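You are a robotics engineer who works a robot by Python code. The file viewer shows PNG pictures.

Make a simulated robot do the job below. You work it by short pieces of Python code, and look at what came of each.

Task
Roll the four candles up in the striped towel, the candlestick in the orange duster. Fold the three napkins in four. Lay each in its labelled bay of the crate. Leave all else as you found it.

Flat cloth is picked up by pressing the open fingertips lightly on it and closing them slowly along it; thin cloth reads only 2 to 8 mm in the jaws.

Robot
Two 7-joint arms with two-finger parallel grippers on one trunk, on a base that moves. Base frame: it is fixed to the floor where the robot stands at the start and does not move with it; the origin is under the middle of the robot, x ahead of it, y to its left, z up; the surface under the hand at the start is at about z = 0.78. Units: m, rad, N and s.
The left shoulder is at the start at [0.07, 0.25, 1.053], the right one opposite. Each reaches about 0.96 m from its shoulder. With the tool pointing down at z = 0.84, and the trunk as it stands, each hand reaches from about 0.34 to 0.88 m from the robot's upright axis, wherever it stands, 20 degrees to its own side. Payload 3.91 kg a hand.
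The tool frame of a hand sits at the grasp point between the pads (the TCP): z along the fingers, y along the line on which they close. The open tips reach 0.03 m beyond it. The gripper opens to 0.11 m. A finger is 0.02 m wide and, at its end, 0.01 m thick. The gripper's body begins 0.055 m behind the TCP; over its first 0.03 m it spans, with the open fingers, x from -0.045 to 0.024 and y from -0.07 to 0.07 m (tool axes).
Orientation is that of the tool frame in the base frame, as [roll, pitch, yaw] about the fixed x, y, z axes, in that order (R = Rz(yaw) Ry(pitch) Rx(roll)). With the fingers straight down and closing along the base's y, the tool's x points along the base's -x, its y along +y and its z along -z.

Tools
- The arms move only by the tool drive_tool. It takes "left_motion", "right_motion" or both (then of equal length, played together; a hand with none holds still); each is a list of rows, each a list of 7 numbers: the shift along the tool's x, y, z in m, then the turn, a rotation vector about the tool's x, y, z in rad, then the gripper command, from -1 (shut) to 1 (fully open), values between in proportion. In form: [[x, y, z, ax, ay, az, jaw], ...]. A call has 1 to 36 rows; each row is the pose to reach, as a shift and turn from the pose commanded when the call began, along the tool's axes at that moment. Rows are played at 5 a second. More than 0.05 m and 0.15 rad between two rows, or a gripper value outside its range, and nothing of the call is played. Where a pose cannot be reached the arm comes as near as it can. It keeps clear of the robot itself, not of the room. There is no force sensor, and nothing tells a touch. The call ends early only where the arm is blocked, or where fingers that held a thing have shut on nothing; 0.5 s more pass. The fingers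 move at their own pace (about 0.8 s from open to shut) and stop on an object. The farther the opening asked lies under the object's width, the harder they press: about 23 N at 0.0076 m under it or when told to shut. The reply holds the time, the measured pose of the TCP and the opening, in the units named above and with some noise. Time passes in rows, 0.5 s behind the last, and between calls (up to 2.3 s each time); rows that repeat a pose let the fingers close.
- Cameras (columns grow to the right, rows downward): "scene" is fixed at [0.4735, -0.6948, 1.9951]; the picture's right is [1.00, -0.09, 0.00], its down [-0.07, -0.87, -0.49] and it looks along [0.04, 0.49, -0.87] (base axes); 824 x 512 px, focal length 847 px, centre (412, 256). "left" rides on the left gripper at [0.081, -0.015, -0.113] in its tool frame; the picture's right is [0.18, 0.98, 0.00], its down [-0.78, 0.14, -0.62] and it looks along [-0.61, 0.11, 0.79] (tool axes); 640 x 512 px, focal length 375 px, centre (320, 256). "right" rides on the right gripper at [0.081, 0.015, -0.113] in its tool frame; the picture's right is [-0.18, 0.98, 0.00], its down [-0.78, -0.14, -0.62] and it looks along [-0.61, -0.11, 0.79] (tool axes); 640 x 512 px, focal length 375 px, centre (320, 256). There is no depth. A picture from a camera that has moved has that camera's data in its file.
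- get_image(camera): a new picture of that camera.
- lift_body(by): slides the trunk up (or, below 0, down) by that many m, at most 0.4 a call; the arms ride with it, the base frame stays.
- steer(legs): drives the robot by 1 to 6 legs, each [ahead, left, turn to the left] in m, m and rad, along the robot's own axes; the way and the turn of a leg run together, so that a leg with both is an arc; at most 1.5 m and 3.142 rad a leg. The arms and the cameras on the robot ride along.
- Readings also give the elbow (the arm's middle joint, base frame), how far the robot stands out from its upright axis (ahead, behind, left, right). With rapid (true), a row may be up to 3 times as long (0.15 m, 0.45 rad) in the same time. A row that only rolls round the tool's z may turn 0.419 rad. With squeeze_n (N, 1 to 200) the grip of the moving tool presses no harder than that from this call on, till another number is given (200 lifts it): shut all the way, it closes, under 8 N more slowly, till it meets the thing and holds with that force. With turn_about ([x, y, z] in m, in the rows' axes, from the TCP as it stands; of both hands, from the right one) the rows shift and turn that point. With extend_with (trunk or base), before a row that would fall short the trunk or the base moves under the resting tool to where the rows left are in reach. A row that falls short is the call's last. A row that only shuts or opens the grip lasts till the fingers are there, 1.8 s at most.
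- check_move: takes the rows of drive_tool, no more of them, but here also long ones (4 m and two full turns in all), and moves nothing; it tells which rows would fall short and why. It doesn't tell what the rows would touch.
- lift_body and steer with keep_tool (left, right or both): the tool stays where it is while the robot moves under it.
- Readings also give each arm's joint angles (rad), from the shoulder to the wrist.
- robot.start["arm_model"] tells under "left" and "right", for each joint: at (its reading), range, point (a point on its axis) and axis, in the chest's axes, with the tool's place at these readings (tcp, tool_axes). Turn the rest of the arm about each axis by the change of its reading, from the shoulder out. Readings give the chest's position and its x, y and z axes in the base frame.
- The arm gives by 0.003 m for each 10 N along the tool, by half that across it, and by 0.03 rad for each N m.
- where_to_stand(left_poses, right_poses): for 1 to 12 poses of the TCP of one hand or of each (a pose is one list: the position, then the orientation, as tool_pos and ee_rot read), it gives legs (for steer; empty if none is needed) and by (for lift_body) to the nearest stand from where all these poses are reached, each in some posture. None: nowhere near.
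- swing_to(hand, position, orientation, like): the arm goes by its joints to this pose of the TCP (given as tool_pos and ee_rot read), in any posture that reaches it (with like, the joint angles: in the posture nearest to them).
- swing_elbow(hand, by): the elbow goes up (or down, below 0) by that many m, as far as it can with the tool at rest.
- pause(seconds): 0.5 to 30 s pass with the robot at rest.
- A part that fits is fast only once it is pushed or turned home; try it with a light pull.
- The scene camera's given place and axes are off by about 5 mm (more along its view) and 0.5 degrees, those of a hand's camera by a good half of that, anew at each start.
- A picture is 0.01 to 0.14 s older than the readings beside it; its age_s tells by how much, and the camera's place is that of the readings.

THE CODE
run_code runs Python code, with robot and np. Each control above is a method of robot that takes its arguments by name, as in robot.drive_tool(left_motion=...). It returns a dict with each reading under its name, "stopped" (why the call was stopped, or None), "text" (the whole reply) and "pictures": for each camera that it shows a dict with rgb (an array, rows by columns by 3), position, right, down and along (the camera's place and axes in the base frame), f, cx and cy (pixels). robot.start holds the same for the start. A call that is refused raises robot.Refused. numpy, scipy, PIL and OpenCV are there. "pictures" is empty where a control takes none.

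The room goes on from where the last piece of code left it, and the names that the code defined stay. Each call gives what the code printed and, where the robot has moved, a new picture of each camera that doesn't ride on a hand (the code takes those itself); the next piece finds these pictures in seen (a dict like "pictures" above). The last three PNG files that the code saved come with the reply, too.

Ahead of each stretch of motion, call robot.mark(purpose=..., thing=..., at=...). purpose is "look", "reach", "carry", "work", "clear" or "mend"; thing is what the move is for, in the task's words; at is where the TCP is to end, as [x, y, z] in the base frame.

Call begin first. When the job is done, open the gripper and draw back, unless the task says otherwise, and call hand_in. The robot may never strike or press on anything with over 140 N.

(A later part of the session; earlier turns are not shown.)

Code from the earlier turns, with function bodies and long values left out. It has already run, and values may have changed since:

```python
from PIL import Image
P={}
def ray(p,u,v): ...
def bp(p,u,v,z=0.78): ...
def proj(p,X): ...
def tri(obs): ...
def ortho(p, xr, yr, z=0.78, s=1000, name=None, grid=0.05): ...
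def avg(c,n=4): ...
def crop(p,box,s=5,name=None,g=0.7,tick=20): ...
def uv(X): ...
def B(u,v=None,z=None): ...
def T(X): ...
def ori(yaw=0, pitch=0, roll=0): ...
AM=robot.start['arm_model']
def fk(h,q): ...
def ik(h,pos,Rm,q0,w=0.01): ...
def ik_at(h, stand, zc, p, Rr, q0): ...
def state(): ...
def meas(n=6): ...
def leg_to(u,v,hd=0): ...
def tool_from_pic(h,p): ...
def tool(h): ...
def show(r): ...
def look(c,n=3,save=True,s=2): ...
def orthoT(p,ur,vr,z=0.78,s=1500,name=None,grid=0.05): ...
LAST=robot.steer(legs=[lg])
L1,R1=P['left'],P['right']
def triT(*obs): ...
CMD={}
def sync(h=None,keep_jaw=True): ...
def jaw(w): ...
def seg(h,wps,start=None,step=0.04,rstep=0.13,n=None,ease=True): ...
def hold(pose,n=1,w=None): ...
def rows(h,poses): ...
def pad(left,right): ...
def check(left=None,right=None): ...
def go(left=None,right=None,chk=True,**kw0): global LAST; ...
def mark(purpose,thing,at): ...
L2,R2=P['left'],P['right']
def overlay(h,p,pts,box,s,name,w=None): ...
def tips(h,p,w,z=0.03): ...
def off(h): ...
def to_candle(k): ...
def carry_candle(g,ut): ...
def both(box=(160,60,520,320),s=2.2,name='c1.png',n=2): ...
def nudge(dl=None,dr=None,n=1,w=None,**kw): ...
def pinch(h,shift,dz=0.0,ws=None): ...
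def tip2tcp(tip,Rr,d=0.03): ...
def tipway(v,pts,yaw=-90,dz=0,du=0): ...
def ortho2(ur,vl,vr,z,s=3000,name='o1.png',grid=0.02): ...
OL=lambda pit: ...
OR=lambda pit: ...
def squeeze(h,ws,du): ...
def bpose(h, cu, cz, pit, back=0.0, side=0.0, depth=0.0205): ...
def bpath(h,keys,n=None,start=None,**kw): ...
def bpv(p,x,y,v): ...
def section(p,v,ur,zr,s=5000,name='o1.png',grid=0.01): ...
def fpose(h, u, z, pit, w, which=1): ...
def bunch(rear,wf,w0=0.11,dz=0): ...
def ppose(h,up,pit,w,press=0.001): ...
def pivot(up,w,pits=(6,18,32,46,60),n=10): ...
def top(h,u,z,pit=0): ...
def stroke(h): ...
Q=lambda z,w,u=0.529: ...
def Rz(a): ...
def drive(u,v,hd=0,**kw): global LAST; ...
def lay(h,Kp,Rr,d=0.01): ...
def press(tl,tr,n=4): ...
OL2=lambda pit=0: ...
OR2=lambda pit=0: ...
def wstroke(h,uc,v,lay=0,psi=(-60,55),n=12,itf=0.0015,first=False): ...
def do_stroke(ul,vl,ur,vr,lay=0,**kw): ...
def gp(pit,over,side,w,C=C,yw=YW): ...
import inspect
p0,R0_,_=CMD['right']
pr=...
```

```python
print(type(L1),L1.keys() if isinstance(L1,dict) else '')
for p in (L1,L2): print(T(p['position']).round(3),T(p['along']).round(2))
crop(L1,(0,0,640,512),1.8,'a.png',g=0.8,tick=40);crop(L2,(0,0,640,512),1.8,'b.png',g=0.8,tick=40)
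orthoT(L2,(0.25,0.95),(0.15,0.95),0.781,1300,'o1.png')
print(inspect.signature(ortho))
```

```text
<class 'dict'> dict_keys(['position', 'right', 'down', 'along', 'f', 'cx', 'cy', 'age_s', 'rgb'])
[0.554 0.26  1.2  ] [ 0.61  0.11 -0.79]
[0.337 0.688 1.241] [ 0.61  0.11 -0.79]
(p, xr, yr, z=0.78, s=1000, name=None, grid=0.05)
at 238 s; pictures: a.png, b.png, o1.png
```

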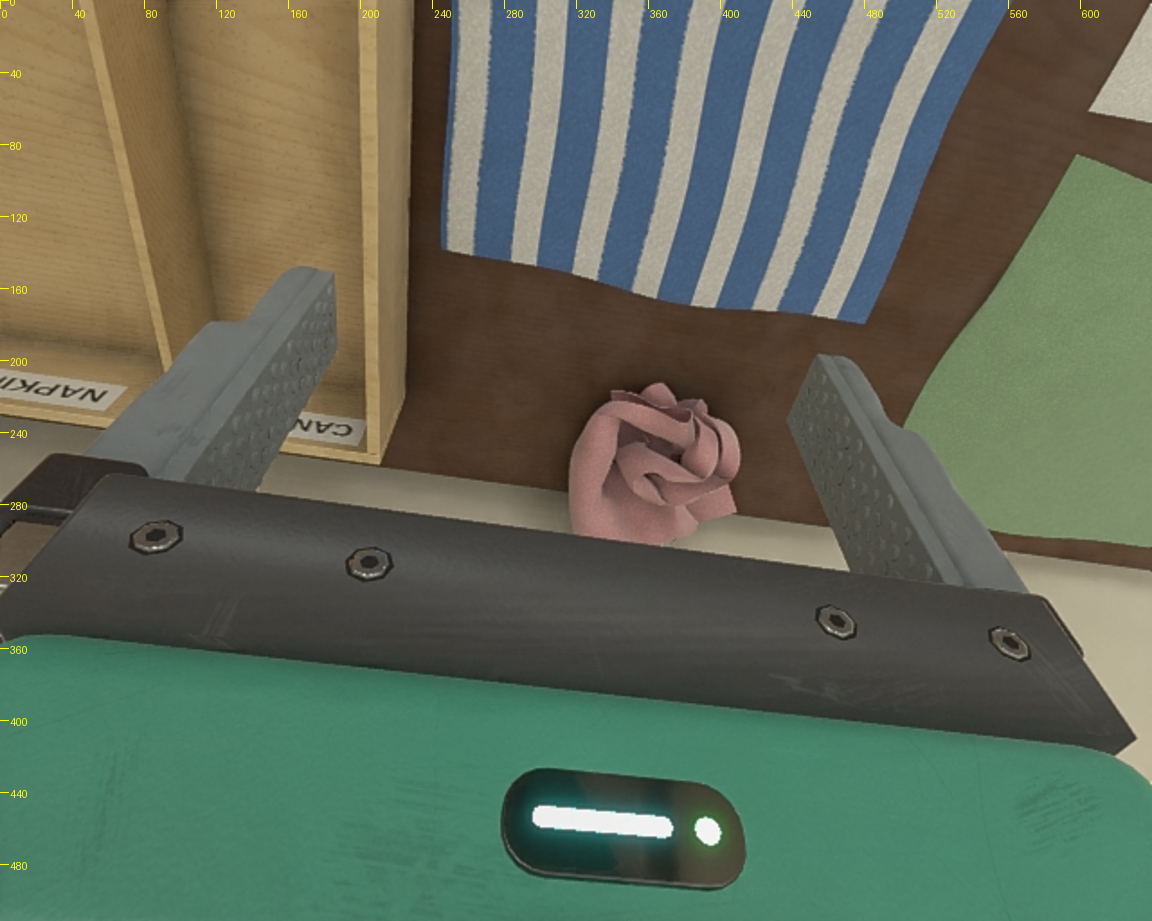

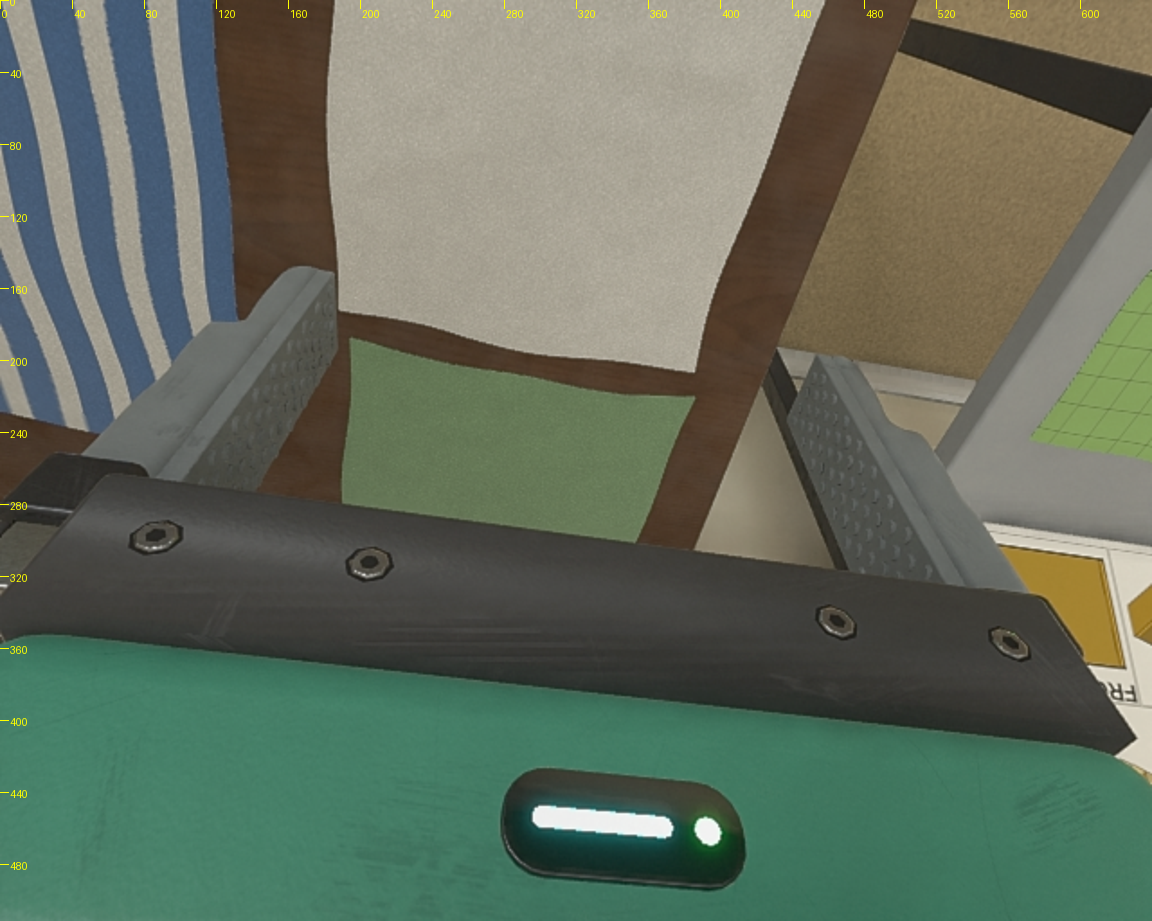

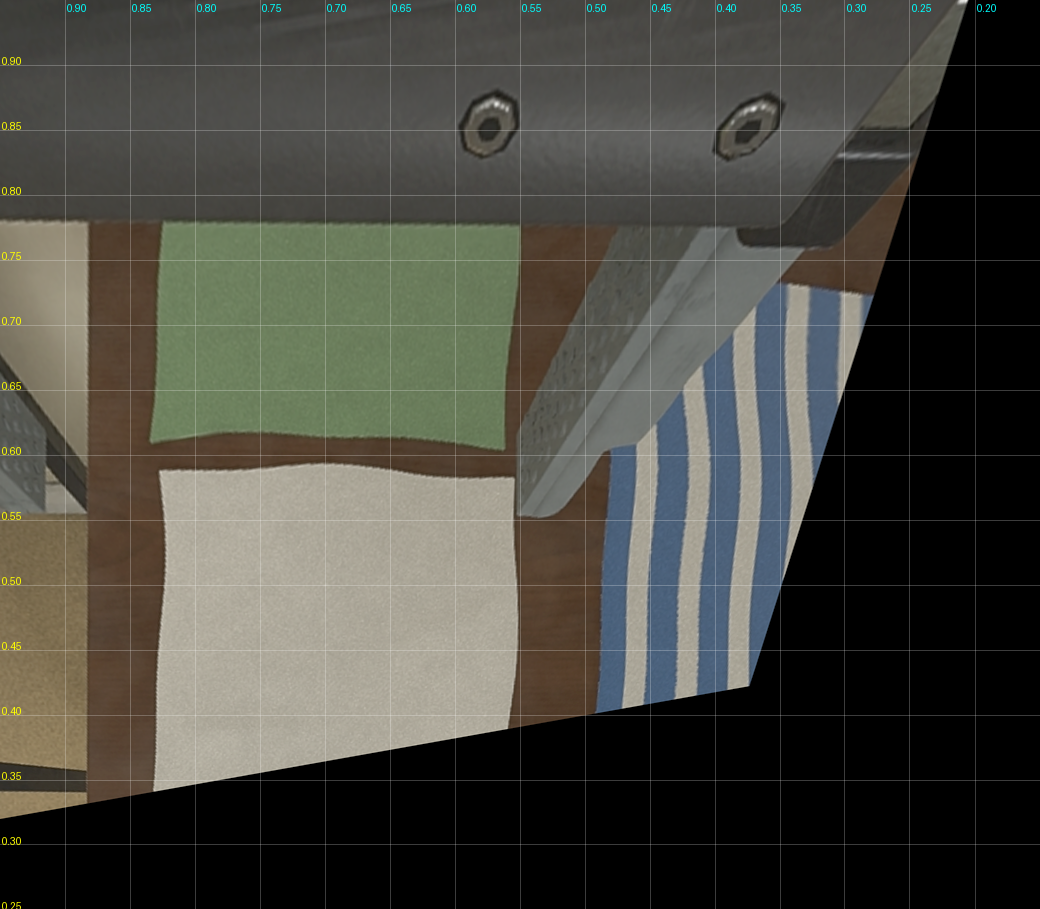

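```python
qR=np.array([1.79,0.4,-1.92,1.22,-1.29,1.41,-0.88]);qL=np.array(LAST['left_joint angles'])
print(np.round(AM['right']['range'],2).tolist());print(np.round(AM['left']['range'],2).tolist())
posesR=dict(wh=((0.451,0.597,0.811),ori(-90)),whup=((0.451,0.597,0.97),ori(-90)),gr=((0.744,0.60,0.811),ori(-90)),grup=((0.72,0.59,0.97),ori(-90)),lay=((0.44,0.30,0.82),ori(-90,-40)),f2=((0.51,0.39,0.812),ori(0)),bay1=((0.79,-0.03,0.97),ori(-90,-5)),bay2=((0.64,-0.03,0.83),ori(-90,-40)))
posesL=dict(wh=((0.451,0.79,0.811),ori(-90)),gr=((0.744,0.79,0.811),ori(-90)),lay0=((0.58,0.49,0.96),ori(-90)),lay=((0.44,0.49,0.82),ori(-90,-40)))
for st in [(-0.02,0.45,0),(-0.02,0.50,0),(-0.02,0.55,0),(-0.02,0.6,0),(-0.02,0.45,0.15),(-0.02,0.40,0.2)]:
    out=[]
    for k,(p,Rr) in posesR.items():
        q,e=ik_at('right',st,1.056,np.array(p),Rr,qR);out.append(f'{k}:{e*1000:.0f}/{q[3]:.2f}')
    for k,(p,Rr) in posesL.items():
        q,e=ik_at('left',st,1.056,np.array(p),Rr,qL);out.append(f'L{k}:{e*1000:.0f}/{q[3]:.2f}')
    print(st,' '.join(out))
```

```text
[[-1.15, 2.97], [-0.4, 2.57], [-2.57, 2.57], [0.03, 2.51], [-2.86, 2.86], [-2.01, 2.01], [-3.0, 3.0]]
[[-1.15, 2.97], [-0.4, 2.57], [-2.57, 2.57], [0.03, 2.51], [-2.86, 2.86], [-2.01, 2.01], [-3.0, 3.0]]
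(-0.02, 0.45, 0) wh:0/1.60 whup:0/1.58 gr:28/0.28 grup:10/0.29 lay:0/2.45 f2:0/1.84 bay1:0/0.36 bay2:0/1.74 Lwh:0/2.12 Lgr:0/0.97 Llay0:0/1.56 Llay:0/2.30
(-0.02, 0.5, 0) wh:0/1.73 whup:0/1.70 gr:5/0.17 grup:0/0.50 lay:0/2.49 f2:0/1.90 bay1:9/0.11 bay2:0/1.66 Lwh:0/2.14 Lgr:0/1.00 Llay0:0/1.48 Llay:0/2.21
(-0.02, 0.55, 0) wh:0/1.84 whup:0/1.81 gr:0/0.50 grup:0/0.72 lay:3/2.49 f2:0/1.94 bay1:25/0.10 bay2:0/1.55 Lwh:0/2.15 Lgr:0/1.00 Llay0:0/1.38 Llay:0/2.10
(-0.02, 0.6, 0) wh:0/1.93 whup:0/1.90 gr:0/0.70 grup:0/0.86 lay:0/2.49 f2:0/1.96 bay1:44/0.10 bay2:0/1.43 Lwh:0/2.13 Lgr:0/0.99 Llay0:0/1.25 Llay:0/1.98
(-0.02, 0.45, 0.15) wh:0/1.73 whup:0/1.71 gr:0/0.40 grup:0/0.66 lay:22/2.49 f2:0/1.97 bay1:0/0.72 bay2:0/1.83 Lwh:0/2.01 Lgr:0/0.70 Llay0:0/1.40 Llay:0/2.20
(-0.02, 0.4, 0.2) wh:0/1.64 whup:0/1.61 gr:4/0.11 grup:0/0.50 lay:14/2.49 f2:0/1.94 bay1:0/0.90 bay2:0/1.93 Lwh:0/1.93 Lgr:0/0.49 Llay0:0/1.41 Llay:0/2.24
at 238 s; pictures: none, as the robot has not moved
```

```python
mark('reach','white napkin',(0.451,0.69,0.95))
drive(-0.028,0.48,0.15)
look('left',2,True,1.6);look('right',2,True,1.6)
N1L=P['left'];N1R=P['right']
```

```text
t 243.1 stopped None
left [0.474  0.8698 1.0211] yaw,roll,pitch [-12.2  -0.1  -0.3] open 0.04 q [ 1.89  0.98 -1.57  1.84  1.81 -1.78  0.54] elb [0.19 1.1  1.13]
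right [0.6102 0.6954 0.9996] yaw,roll,pitch [ 7.4 -0.1 -0. ] open 0.0499 q [ 1.87 -0.08 -1.7   0.98 -1.24  1.61 -2.09] elb [0.45 0.36 1.17]
base [-0.0259  0.494 ] 0.14 chest z 1.0553
[0.71, 0.29, 0.65, 0.31]
at 243 s; pictures: scene, left.png, right.png
```

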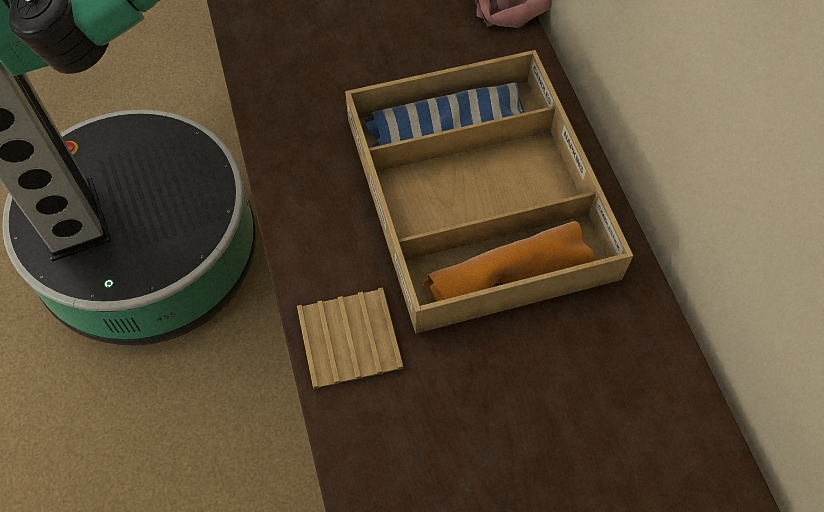

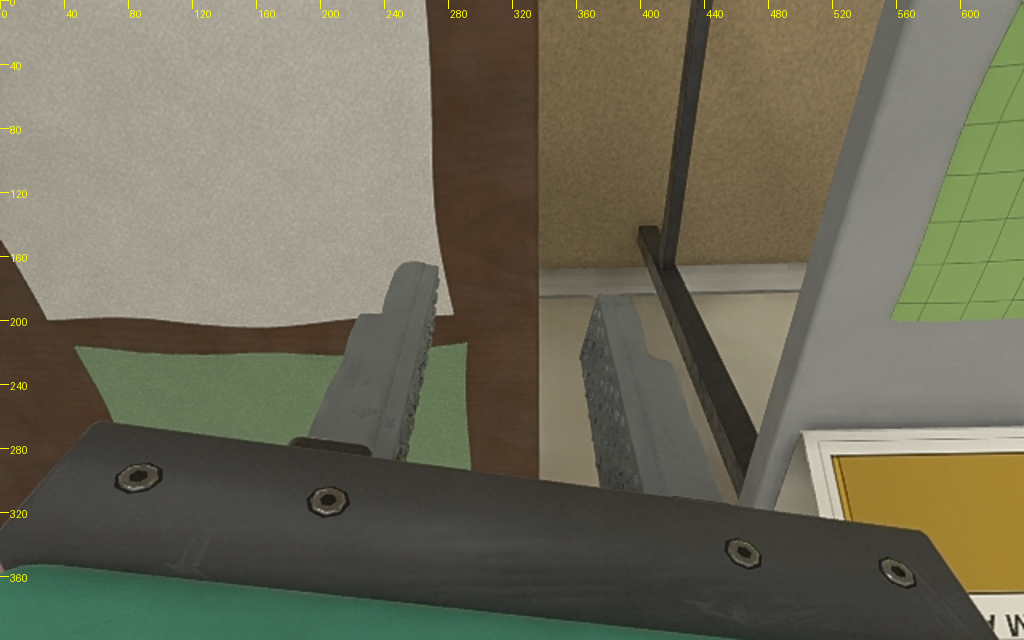

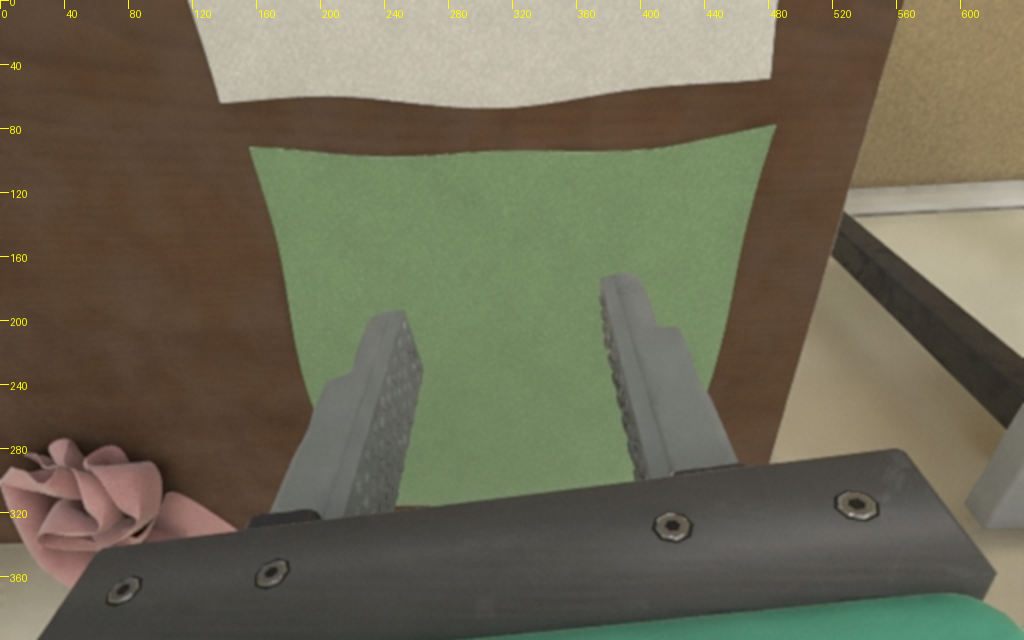

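```python
def bT(p,x,y,z=0.781): return T(bp(p,x,y,z))
for nm,p,pts in [('L',N1L,[(29,200),(283,197),(47,216),(292,214)]),('R',N1R,[(137,64),(481,49),(156,91),(485,78),(260,317)])]:
    print(nm,[bT(p,*q).round(3)[:2].tolist() for q in pts])
mark('reach','white napkin',(0.451,0.69,0.811))
pr=seg('right',[((0.54,0.62,0.985),ori(-35),0.045),((0.455,0.595,0.95),ori(-90),0.045)],n=15)
pl=seg('left',[((0.46,0.83,0.99),ori(-50),0.045),((0.452,0.795,0.95),ori(-90),0.045)],n=15)
go(pl,pr)
look('left',2,False);look('right',2,False)
def ortho_both(ur,vr,z=0.781,s=1500,name='o1.png',cams=('left','right')):
    ims=[]
    for c in cams:
        orthoT(P[c],ur,vr,z,s,'_t.png');ims.append(Image.open('_t.png').copy())
    I=Image.new('RGB',(sum(i.width+6 for i in ims),ims[0].height));x=0
    for i in ims:I.paste(i,(x,0));x+=i.width+6
    I.save(name)
import os
ortho_both((0.27,0.65),(0.48,0.90),s=1700);os.remove('_t.png')
both((0,0,640,380),1.2)
```

```text
L [[0.582, 0.555], [0.588, 0.827], [0.602, 0.564], [0.609, 0.834]]
R [[0.584, 0.55], [0.587, 0.823], [0.605, 0.559], [0.609, 0.83], [0.882, 0.605]]
t 246.5 stopped None
left [0.4516 0.7941 0.9505] yaw,roll,pitch [-89.9  -0.    0.1] open 0.0458 q [ 1.73  0.9  -1.53  2.01  1.73 -1.68 -0.59] elb [0.23 1.09 1.1 ]
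right [0.4542 0.5953 0.9506] yaw,roll,pitch [-90.1  -0.2  -0.1] open 0.0441 q [ 2.07  0.22 -1.89  1.8  -1.13  1.28  0.01] elb [0.43 0.24 1.24]
base [-0.0259  0.494 ] 0.14 chest z 1.0559
 err left [-0.7 -1.6  0.2] mm [0.07 0.1  0.09]
 err right [-1.5 -0.1  0.1] mm [-0.06 -0.02 -0.02]
at 246 s; pictures: scene, o1.png, c1.png
```

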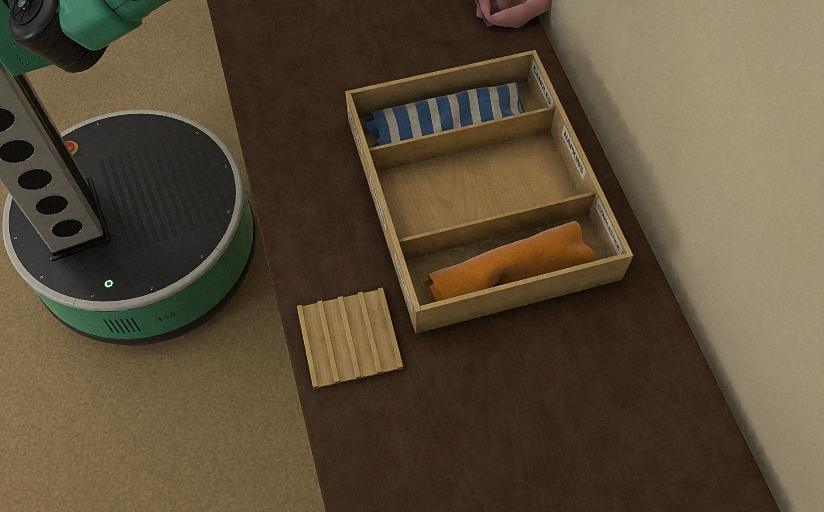

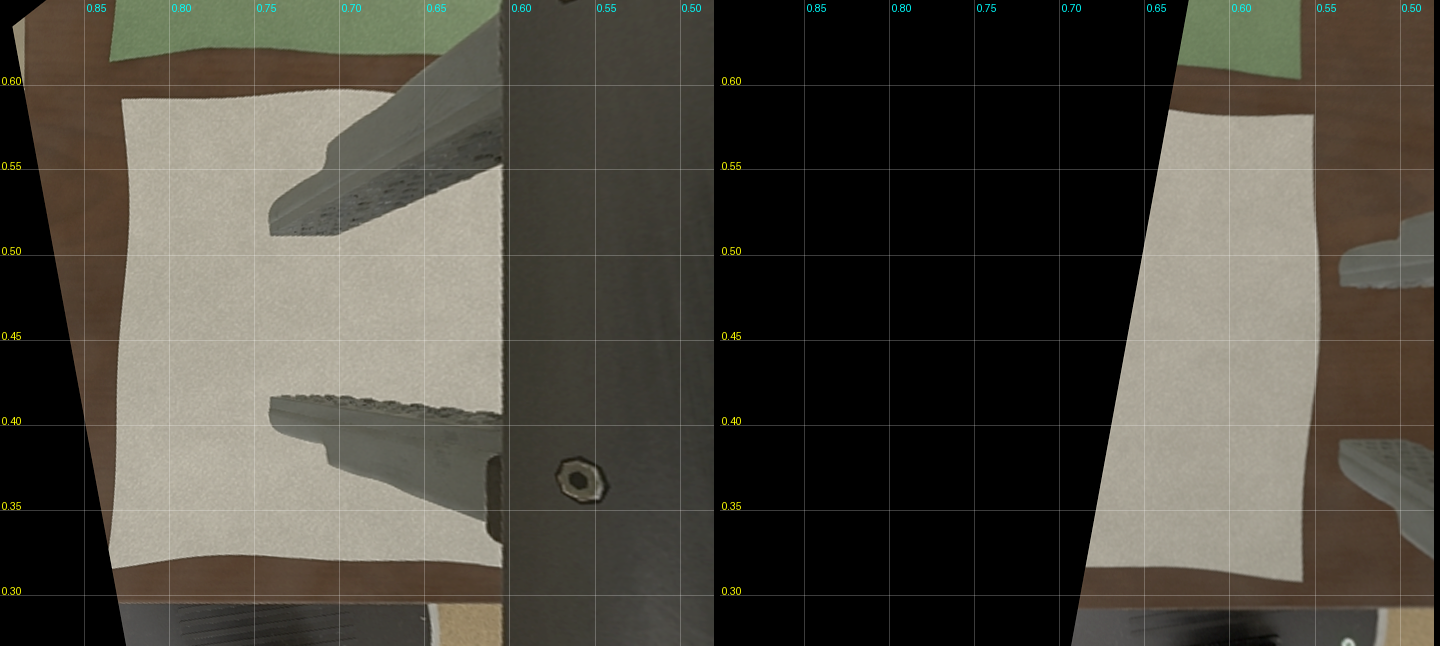

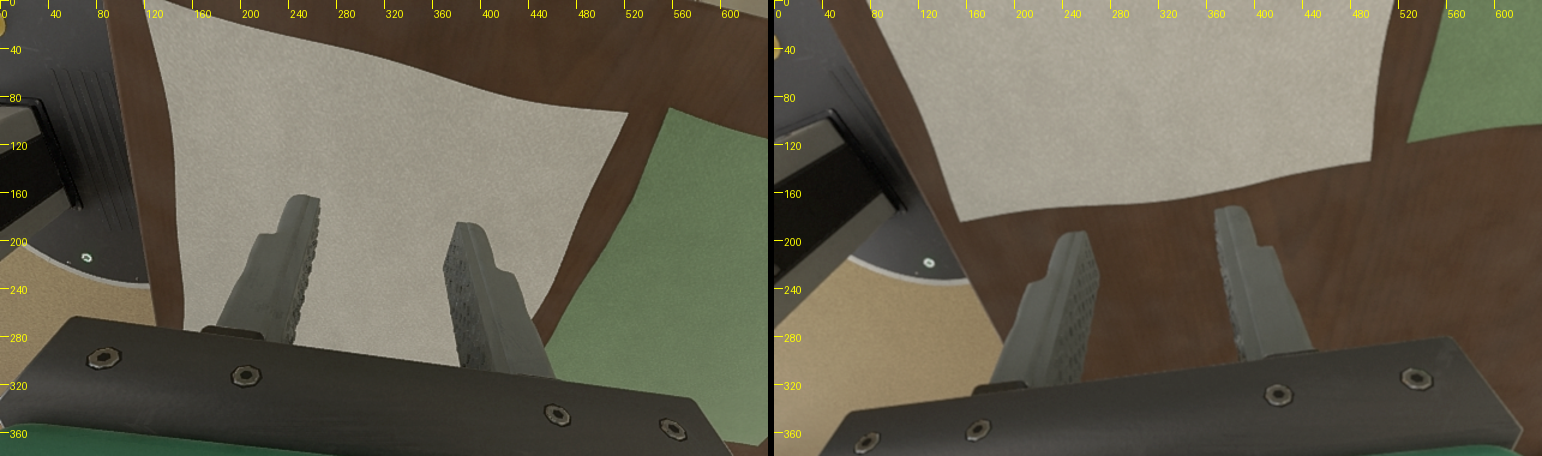

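```python
sync()
tl=np.array([0.456,0.790,0.8110]);tr=np.array([0.447,0.593,0.8100])
CMD['left'][2]=CMD['right'][2]=0.045
pl=seg('left',[(tl+[0,0,0.012],ori(-90))],step=0.035);pr=seg('right',[(tr+[0,0,0.012],ori(-90))],n=len(pl))
pl+=seg('left',[(tl,)],start=pl[-1],n=3,ease=False);pr+=seg('right',[(tr,)],start=pr[-1],n=3,ease=False)
go(pl,pr)
e=[off(h)[2] for h in ['left','right']];print(e)
both()
```

```text
t 248.8 stopped None
left [0.4572 0.7907 0.8138] yaw,roll,pitch [-90.1  -0.1  -0.3] open 0.0447 q [ 1.52  0.9  -1.65  2.01  1.49 -1.48 -0.59] elb [0.23 1.08 1.04]
right [0.448  0.5924 0.812 ] yaw,roll,pitch [-90.   -0.1   0.1] open 0.0438 q [ 1.89  0.16 -2.06  1.84 -1.35  1.09  0.11] elb [0.46 0.26 1.17]
base [-0.0259  0.494 ] 0.14 chest z 1.0554
 err left [ 0.9 -0.   2.6] mm [-0.07 -0.29 -0.11]
 err right [ 0.4 -0.9  1.6] mm [-0.05  0.12  0.07]
[np.float64(0.0025749500731268027), np.float64(0.0015999267091202363)]
at 249 s; pictures: scene, c1.png
```

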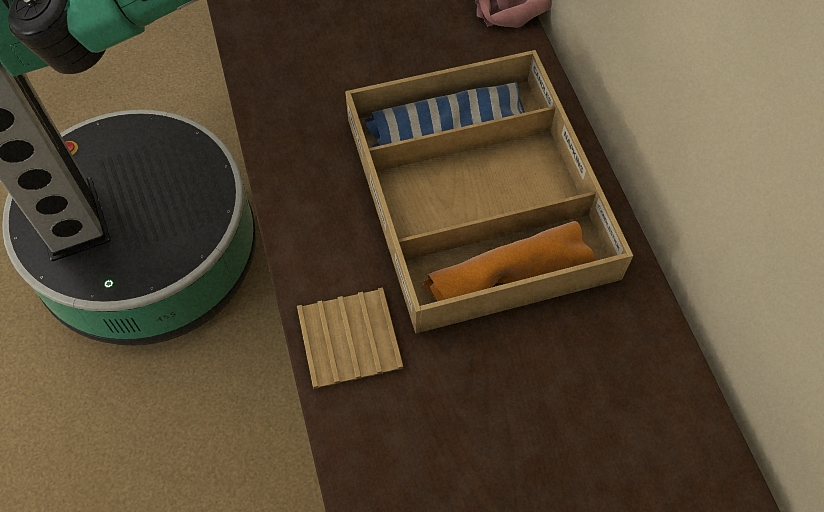

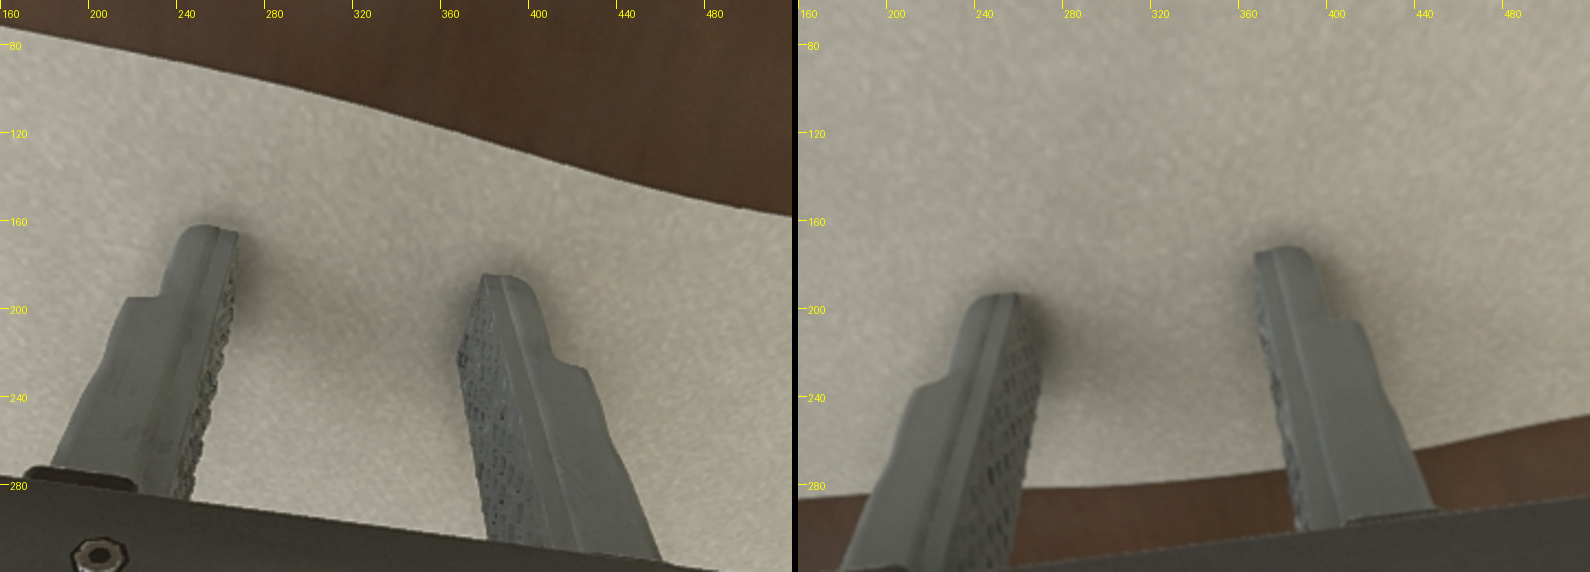

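```python
go(pinch('left',[0,0,0],e[0]-0.0018),pinch('right',[0,0,0],e[1]-0.0018),squeeze_n=25)
both((100,0,560,340),1.6)
```

```text
t 256.4 stopped None
left [0.4571 0.7908 0.8138] yaw,roll,pitch [-90.2  -0.1  -0.5] open 0.002 q [ 1.52  0.9  -1.64  2.01  1.48 -1.48 -0.59] elb [0.23 1.08 1.04]
right [0.4484 0.5929 0.812 ] yaw,roll,pitch [-90.   -0.    0.1] open 0.0052 q [ 1.89  0.16 -2.06  1.83 -1.35  1.09  0.11] elb [0.46 0.26 1.17]
base [-0.0259  0.494 ] 0.14 chest z 1.0553
 err left [0.8 0.1 1.8] mm [-0.03 -0.44 -0.16]
 err right [ 0.7 -0.5  1.8] mm [0.04 0.16 0.07]
at 256 s; pictures: scene, c1.png
```

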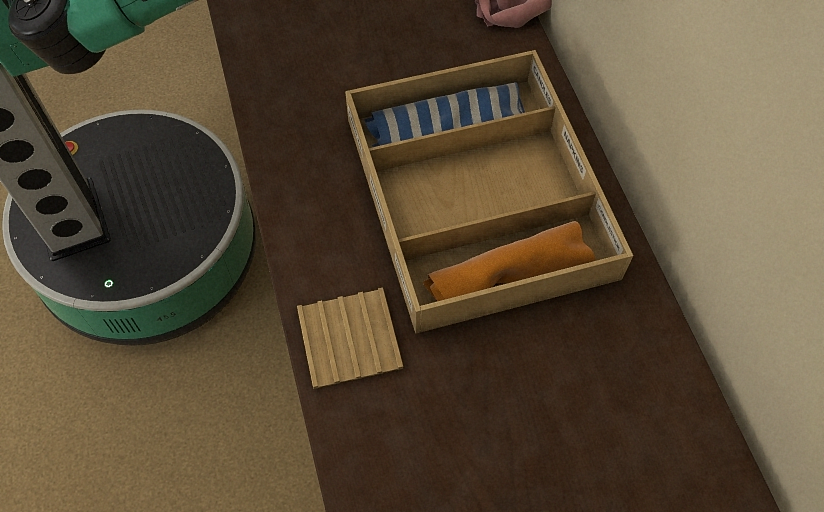

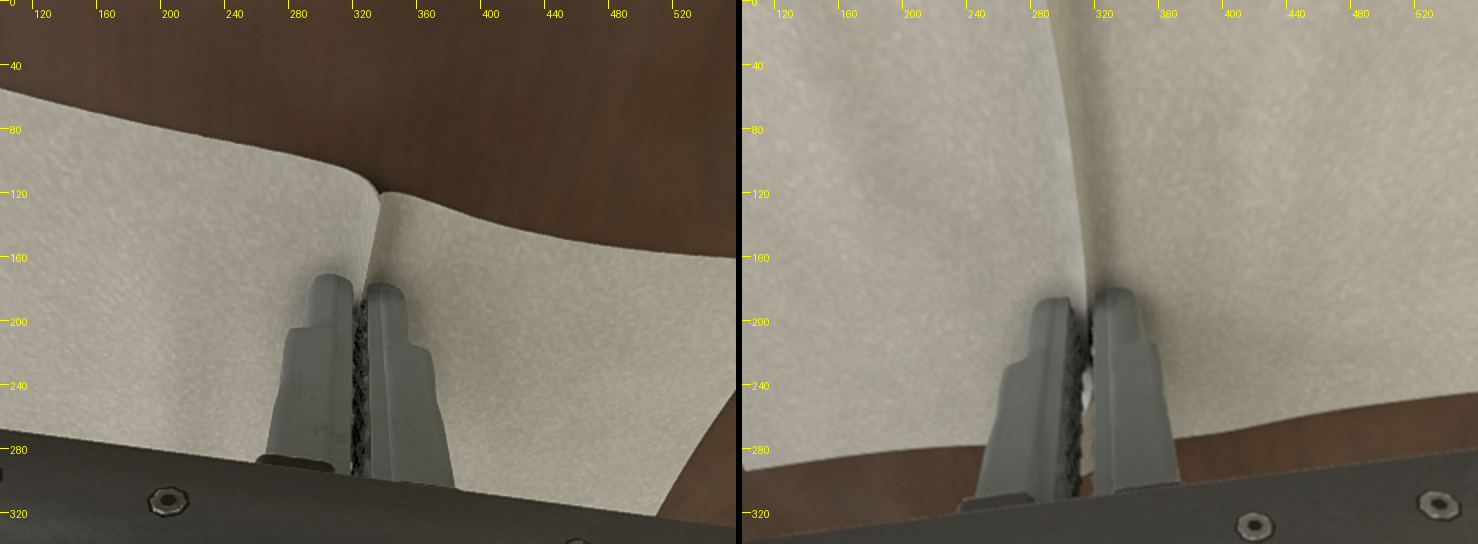

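```python
mark('work','white napkin',(0.52,0.40,0.82))
pL=CMD['left'][0].copy();pR=CMD['right'][0].copy()
pl=seg('left',[(pL+[0,-0.001,0.03],),(pL+[0,-0.002,0.145],)],step=0.02)
pr=seg('right',[(pR+[0,0,0.03],),(pR+[0,0,0.145],)],n=len(pl))
go(pl,pr)
both((0,0,640,380),1.2)
```

```text
t 258.7 stopped None
left [0.4568 0.7893 0.9572] yaw,roll,pitch [-90.1  -0.1  -0.3] open 0.002 q [ 1.75  0.89 -1.53  1.99  1.74 -1.68 -0.6 ] elb [0.23 1.08 1.1 ]
right [0.4488 0.593  0.9555] yaw,roll,pitch [-90.   -0.2   0.1] open 0.002 q [ 2.08  0.22 -1.88  1.82 -1.12  1.29  0.02] elb [0.43 0.23 1.24]
base [-0.0259  0.494 ] 0.14 chest z 1.0552
 err left [0.6 0.5 0.4] mm [-0.04 -0.31 -0.18]
 err right [ 0.9 -0.5 -0.1] mm [-0.09  0.17  0.13]
at 260 s; pictures: scene, c1.png
```

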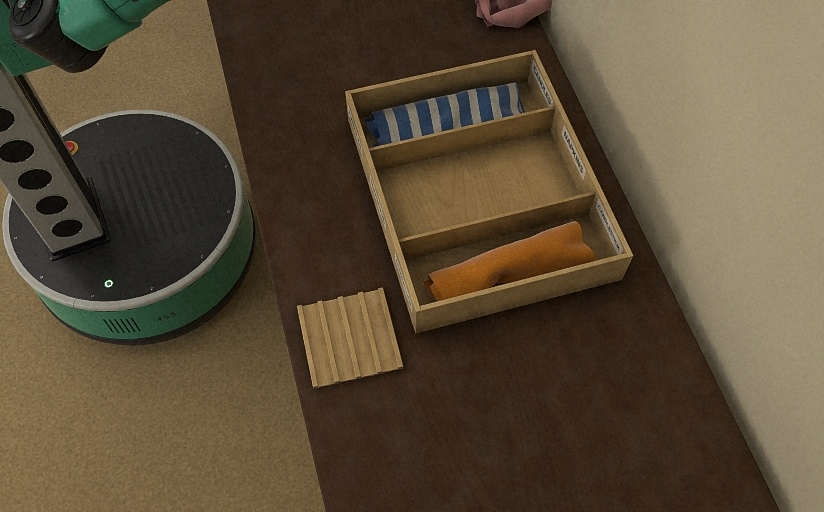

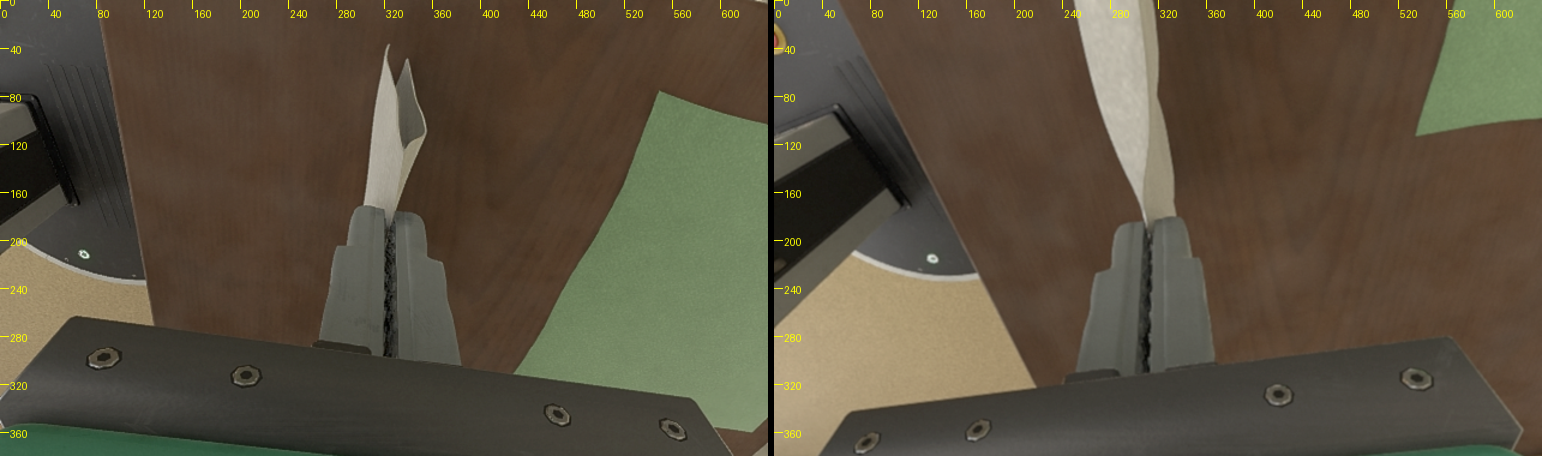

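```python
def laypath(h,v,u0,du,zt,yaw=-90,pend=-40,L=0.127):
    # tip path for laying a hanging cloth toward the robot; zt = told tip height at table contact
    pts=[(u0+0.022,zt+L+0.018,-10),(u0,zt+L-0.008,-15),(u0-0.045,zt+L-0.058,-24),(u0-0.095,zt+0.030,-34),(u0-0.135,zt+0.0115,pend)]
    return tipway(v,pts,yaw,0,du)
dv=CMD['left'][0][1]-CMD['right'][0][1];du=CMD['left'][0][0]-CMD['right'][0][0];print(dv,du)
vc=0.395;u0=0.70
wl=laypath('left',vc+dv/2,u0,0.004,0.7838);wr=laypath('right',vc-dv/2,u0,0,0.782)
midl=((0.60,0.625,0.962),ori(-90,-4));midr=((0.594,0.625-dv,0.960),ori(-90,-4))
pl=seg('left',[midl,wl[0]],n=13);pr=seg('right',[midr,wr[0]],n=13)
pl2=seg('left',wl[1:],start=pl[-1],n=11);pr2=seg('right',wr[1:],start=pr[-1],n=11)
print(check(pl+pl2,pr+pr2))
print([round(float(np.linalg.norm(a[0]-b[0])),4) for a,b in zip(pl+pl2,pr+pr2)])
```

```text
0.19499999999999995 0.009000000000000008
every row is in reach
[0.1952, 0.1951, 0.1951, 0.1951, 0.195, 0.195, 0.195, 0.195, 0.195, 0.195, 0.195, 0.195, 0.195, 0.195, 0.195, 0.195, 0.195, 0.195, 0.195, 0.195, 0.195, 0.195, 0.195, 0.195]
at 260 s; pictures: scene
```

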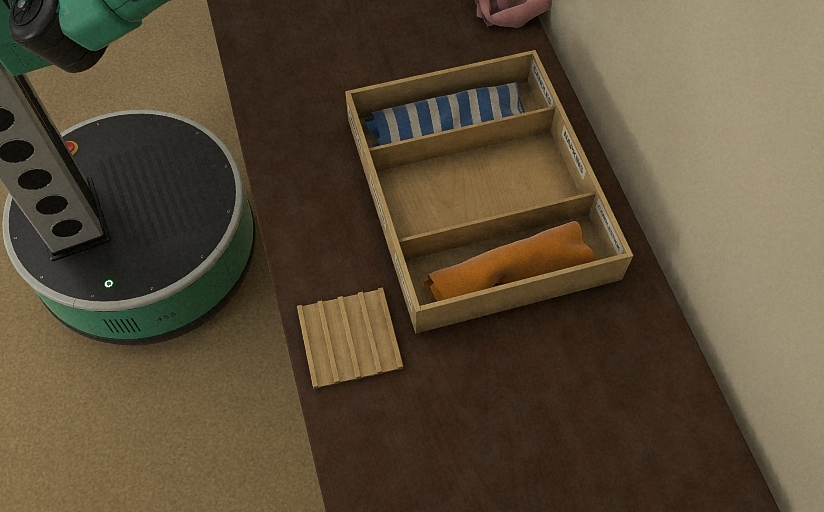

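```python
go(pl,pr)
both((0,0,640,380),1.2,'c0.png',1)
go(pl2,pr2)
both((0,0,640,380),1.2)
look('scene',2,False);crop(P['scene'],(200,0,600,160),3,'scene.png',g=0.8,tick=20)
```

```text
t 263.7 stopped None
left [0.722  0.4917 0.9597] yaw,roll,pitch [-90.3  -0.3  -9.8] open 0.002 q [ 1.72 -0.12 -1.57  0.78  1.57 -1.53 -0.81] elb [0.41 0.74 1.11]
right [0.7182 0.2978 0.9563] yaw,roll,pitch [-90.2  -0.2 -10. ] open 0.002 q [ 2.    0.7  -2.03  1.43 -1.35  1.33 -0.77] elb [0.4  0.06 1.18]
base [-0.0259  0.494 ] 0.14 chest z 1.0557
 err left [ 1.2 -1.5  1.3] mm [-0.17  0.19 -0.29]
 err right [ 0.7 -0.1 -0.7] mm [-0.04  0.02 -0.11]
t 267.7 stopped None
left [0.55   0.4931 0.8187] yaw,roll,pitch [-90.1  -0.4 -39.9] open 0.002 q [ 1.63  0.16 -1.87  1.86  0.82 -1.33  0.18] elb [0.4  0.85 1.07]
right [0.5466 0.2977 0.8165] yaw,roll,pitch [-90.1   0.1 -39.9] open 0.002 q [ 1.84  0.99 -2.18  2.29 -2.47  1.18  0.14] elb [ 0.35 -0.04  1.11]
base [-0.0259  0.494 ] 0.14 chest z 1.0536
 err left [ 0.2 -0.   0.4] mm [-0.06  0.07 -0.31]
 err right [ 0.6 -0.  -0.7] mm [ 0.11  0.29 -0.02]
at 268 s; pictures: scene, c0.png, c1.png, scene.png
```

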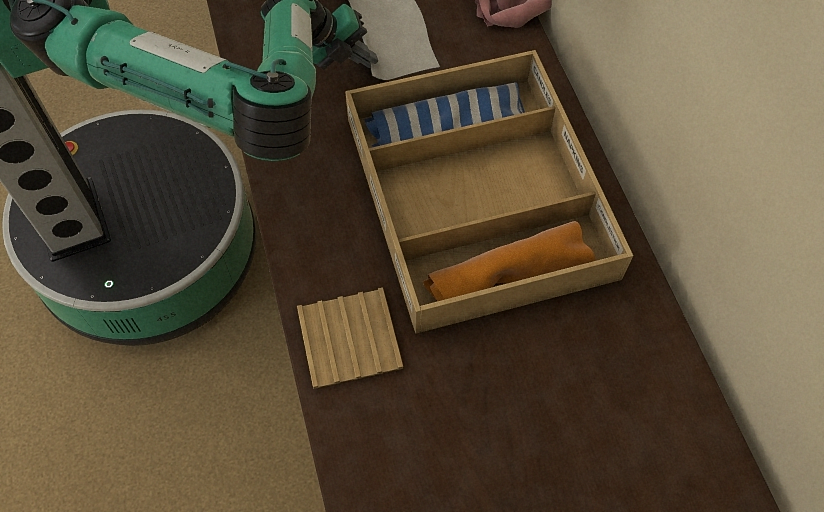

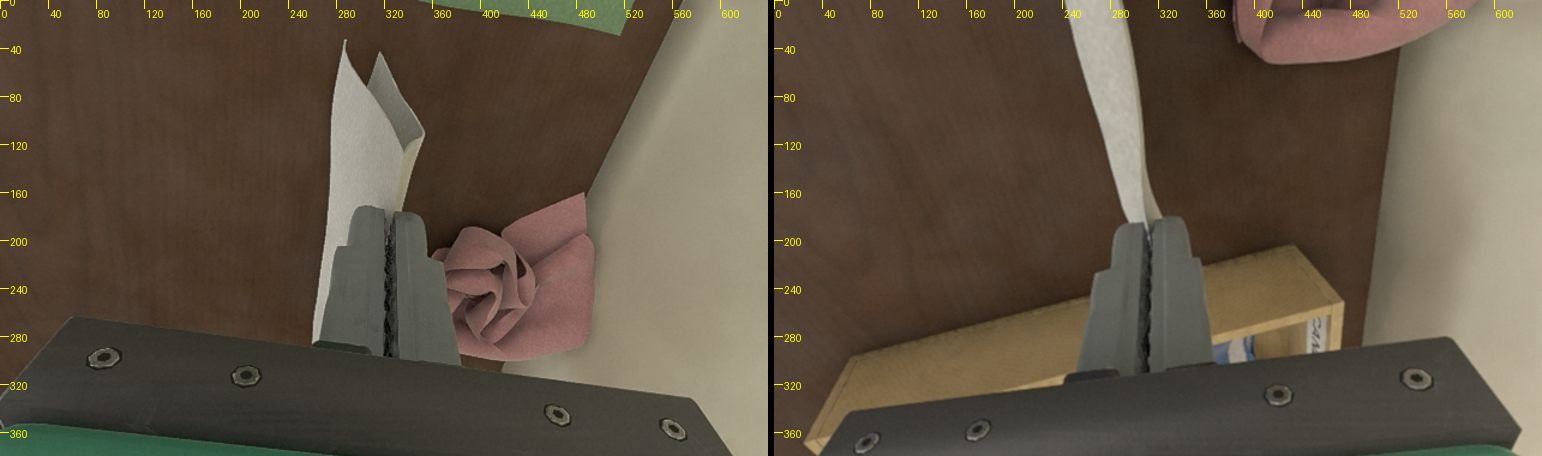

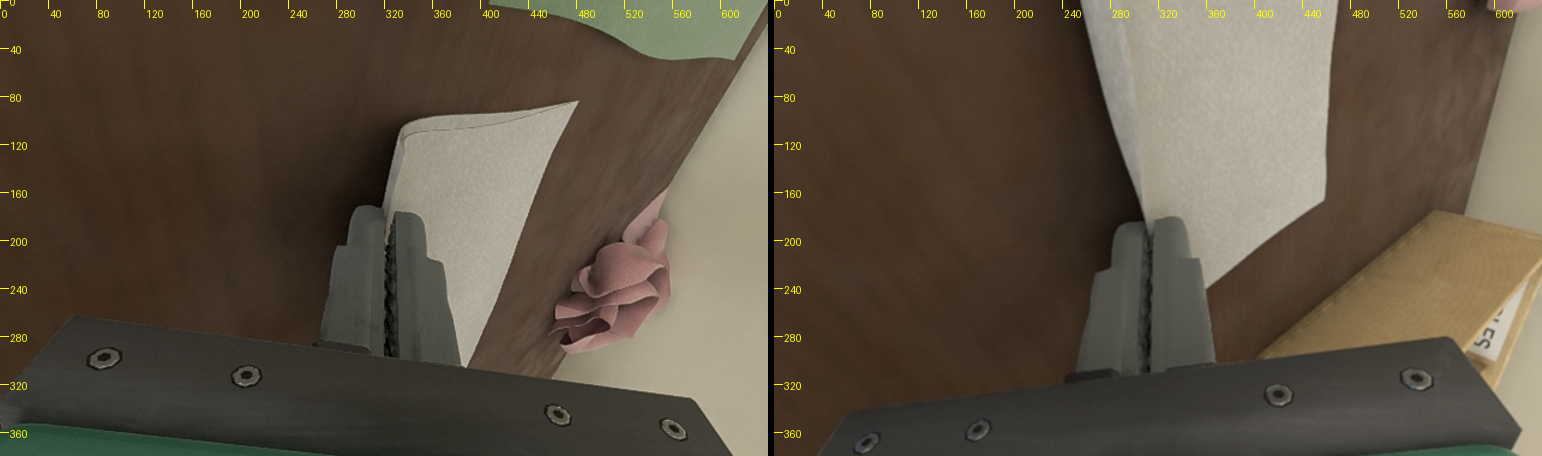

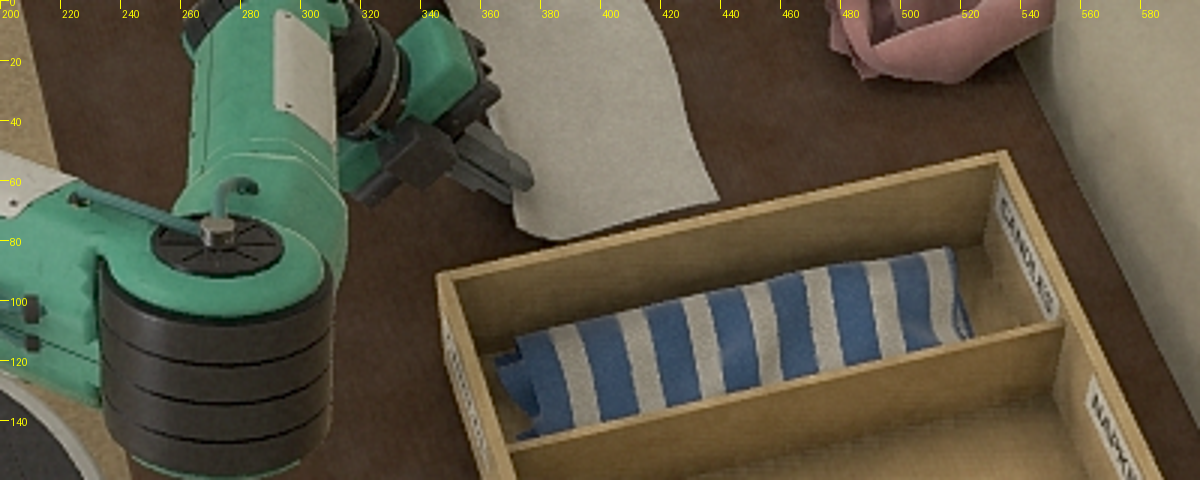

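```python
def release(h,w=0.018,back=(-0.03,0,0.012)):
    p0,R_,_=CMD[h];y=T(R_.apply([0,1,0]));y=y if y[2]>0 else -y
    a=[[p0+y*w*0.25,R_,w*0.6],[p0+y*w*0.5,R_,w]]
    a+=[[p0+y*w*0.5+np.array(back)*0.4,R_,w],[p0+y*w*0.5+np.array(back),R_,w]]
    return a
mark('clear','white napkin',(0.60,0.395,0.93))
pl=release('left');pr=release('right')
pl+=seg('left',[((0.535,0.51,0.90),ori(-90,-28),0.03),((0.62,0.66,0.97),ori(-90,-8),0.045),((0.70,0.79,0.97),ori(-90),0.045)],start=pl[-1],n=18)
pr+=seg('right',[((0.53,0.305,0.89),ori(-82,-28),0.03),((0.56,0.35,0.935),ori(-45,-10),0.045),((0.605,0.395,0.93),ori(0),0.045)],start=pr[-1],n=18)
go(pl,pr)
look('left',2,False);look('right',3,False)
orthoT(P['right'],(0.50,0.78),(0.22,0.57),0.783,2800,'o1.png',0.02)
both((0,0,640,380),1.2)
```

```text
t 272.6 stopped None
left [0.7005 0.791  0.9707] yaw,roll,pitch [-90.2  -0.1  -0.1] open 0.0458 q [ 1.74  0.4  -1.6   1.    1.68 -1.68 -1.11] elb [0.36 0.94 1.12]
right [0.6057 0.3963 0.9305] yaw,roll,pitch [-0.1  0.2 -0. ] open 0.0461 q [ 1.96  0.64 -1.94  1.68 -1.28  1.41 -2.04] elb [0.42 0.08 1.18]
base [-0.0259  0.494 ] 0.14 chest z 1.055
 err left [0.5 0.3 0.4] mm [-0.03 -0.08 -0.21]
 err right [0.7 0.9 0.4] mm [ 0.28 -0.02  0.02]
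at 273 s; pictures: scene, o1.png, c1.png
```

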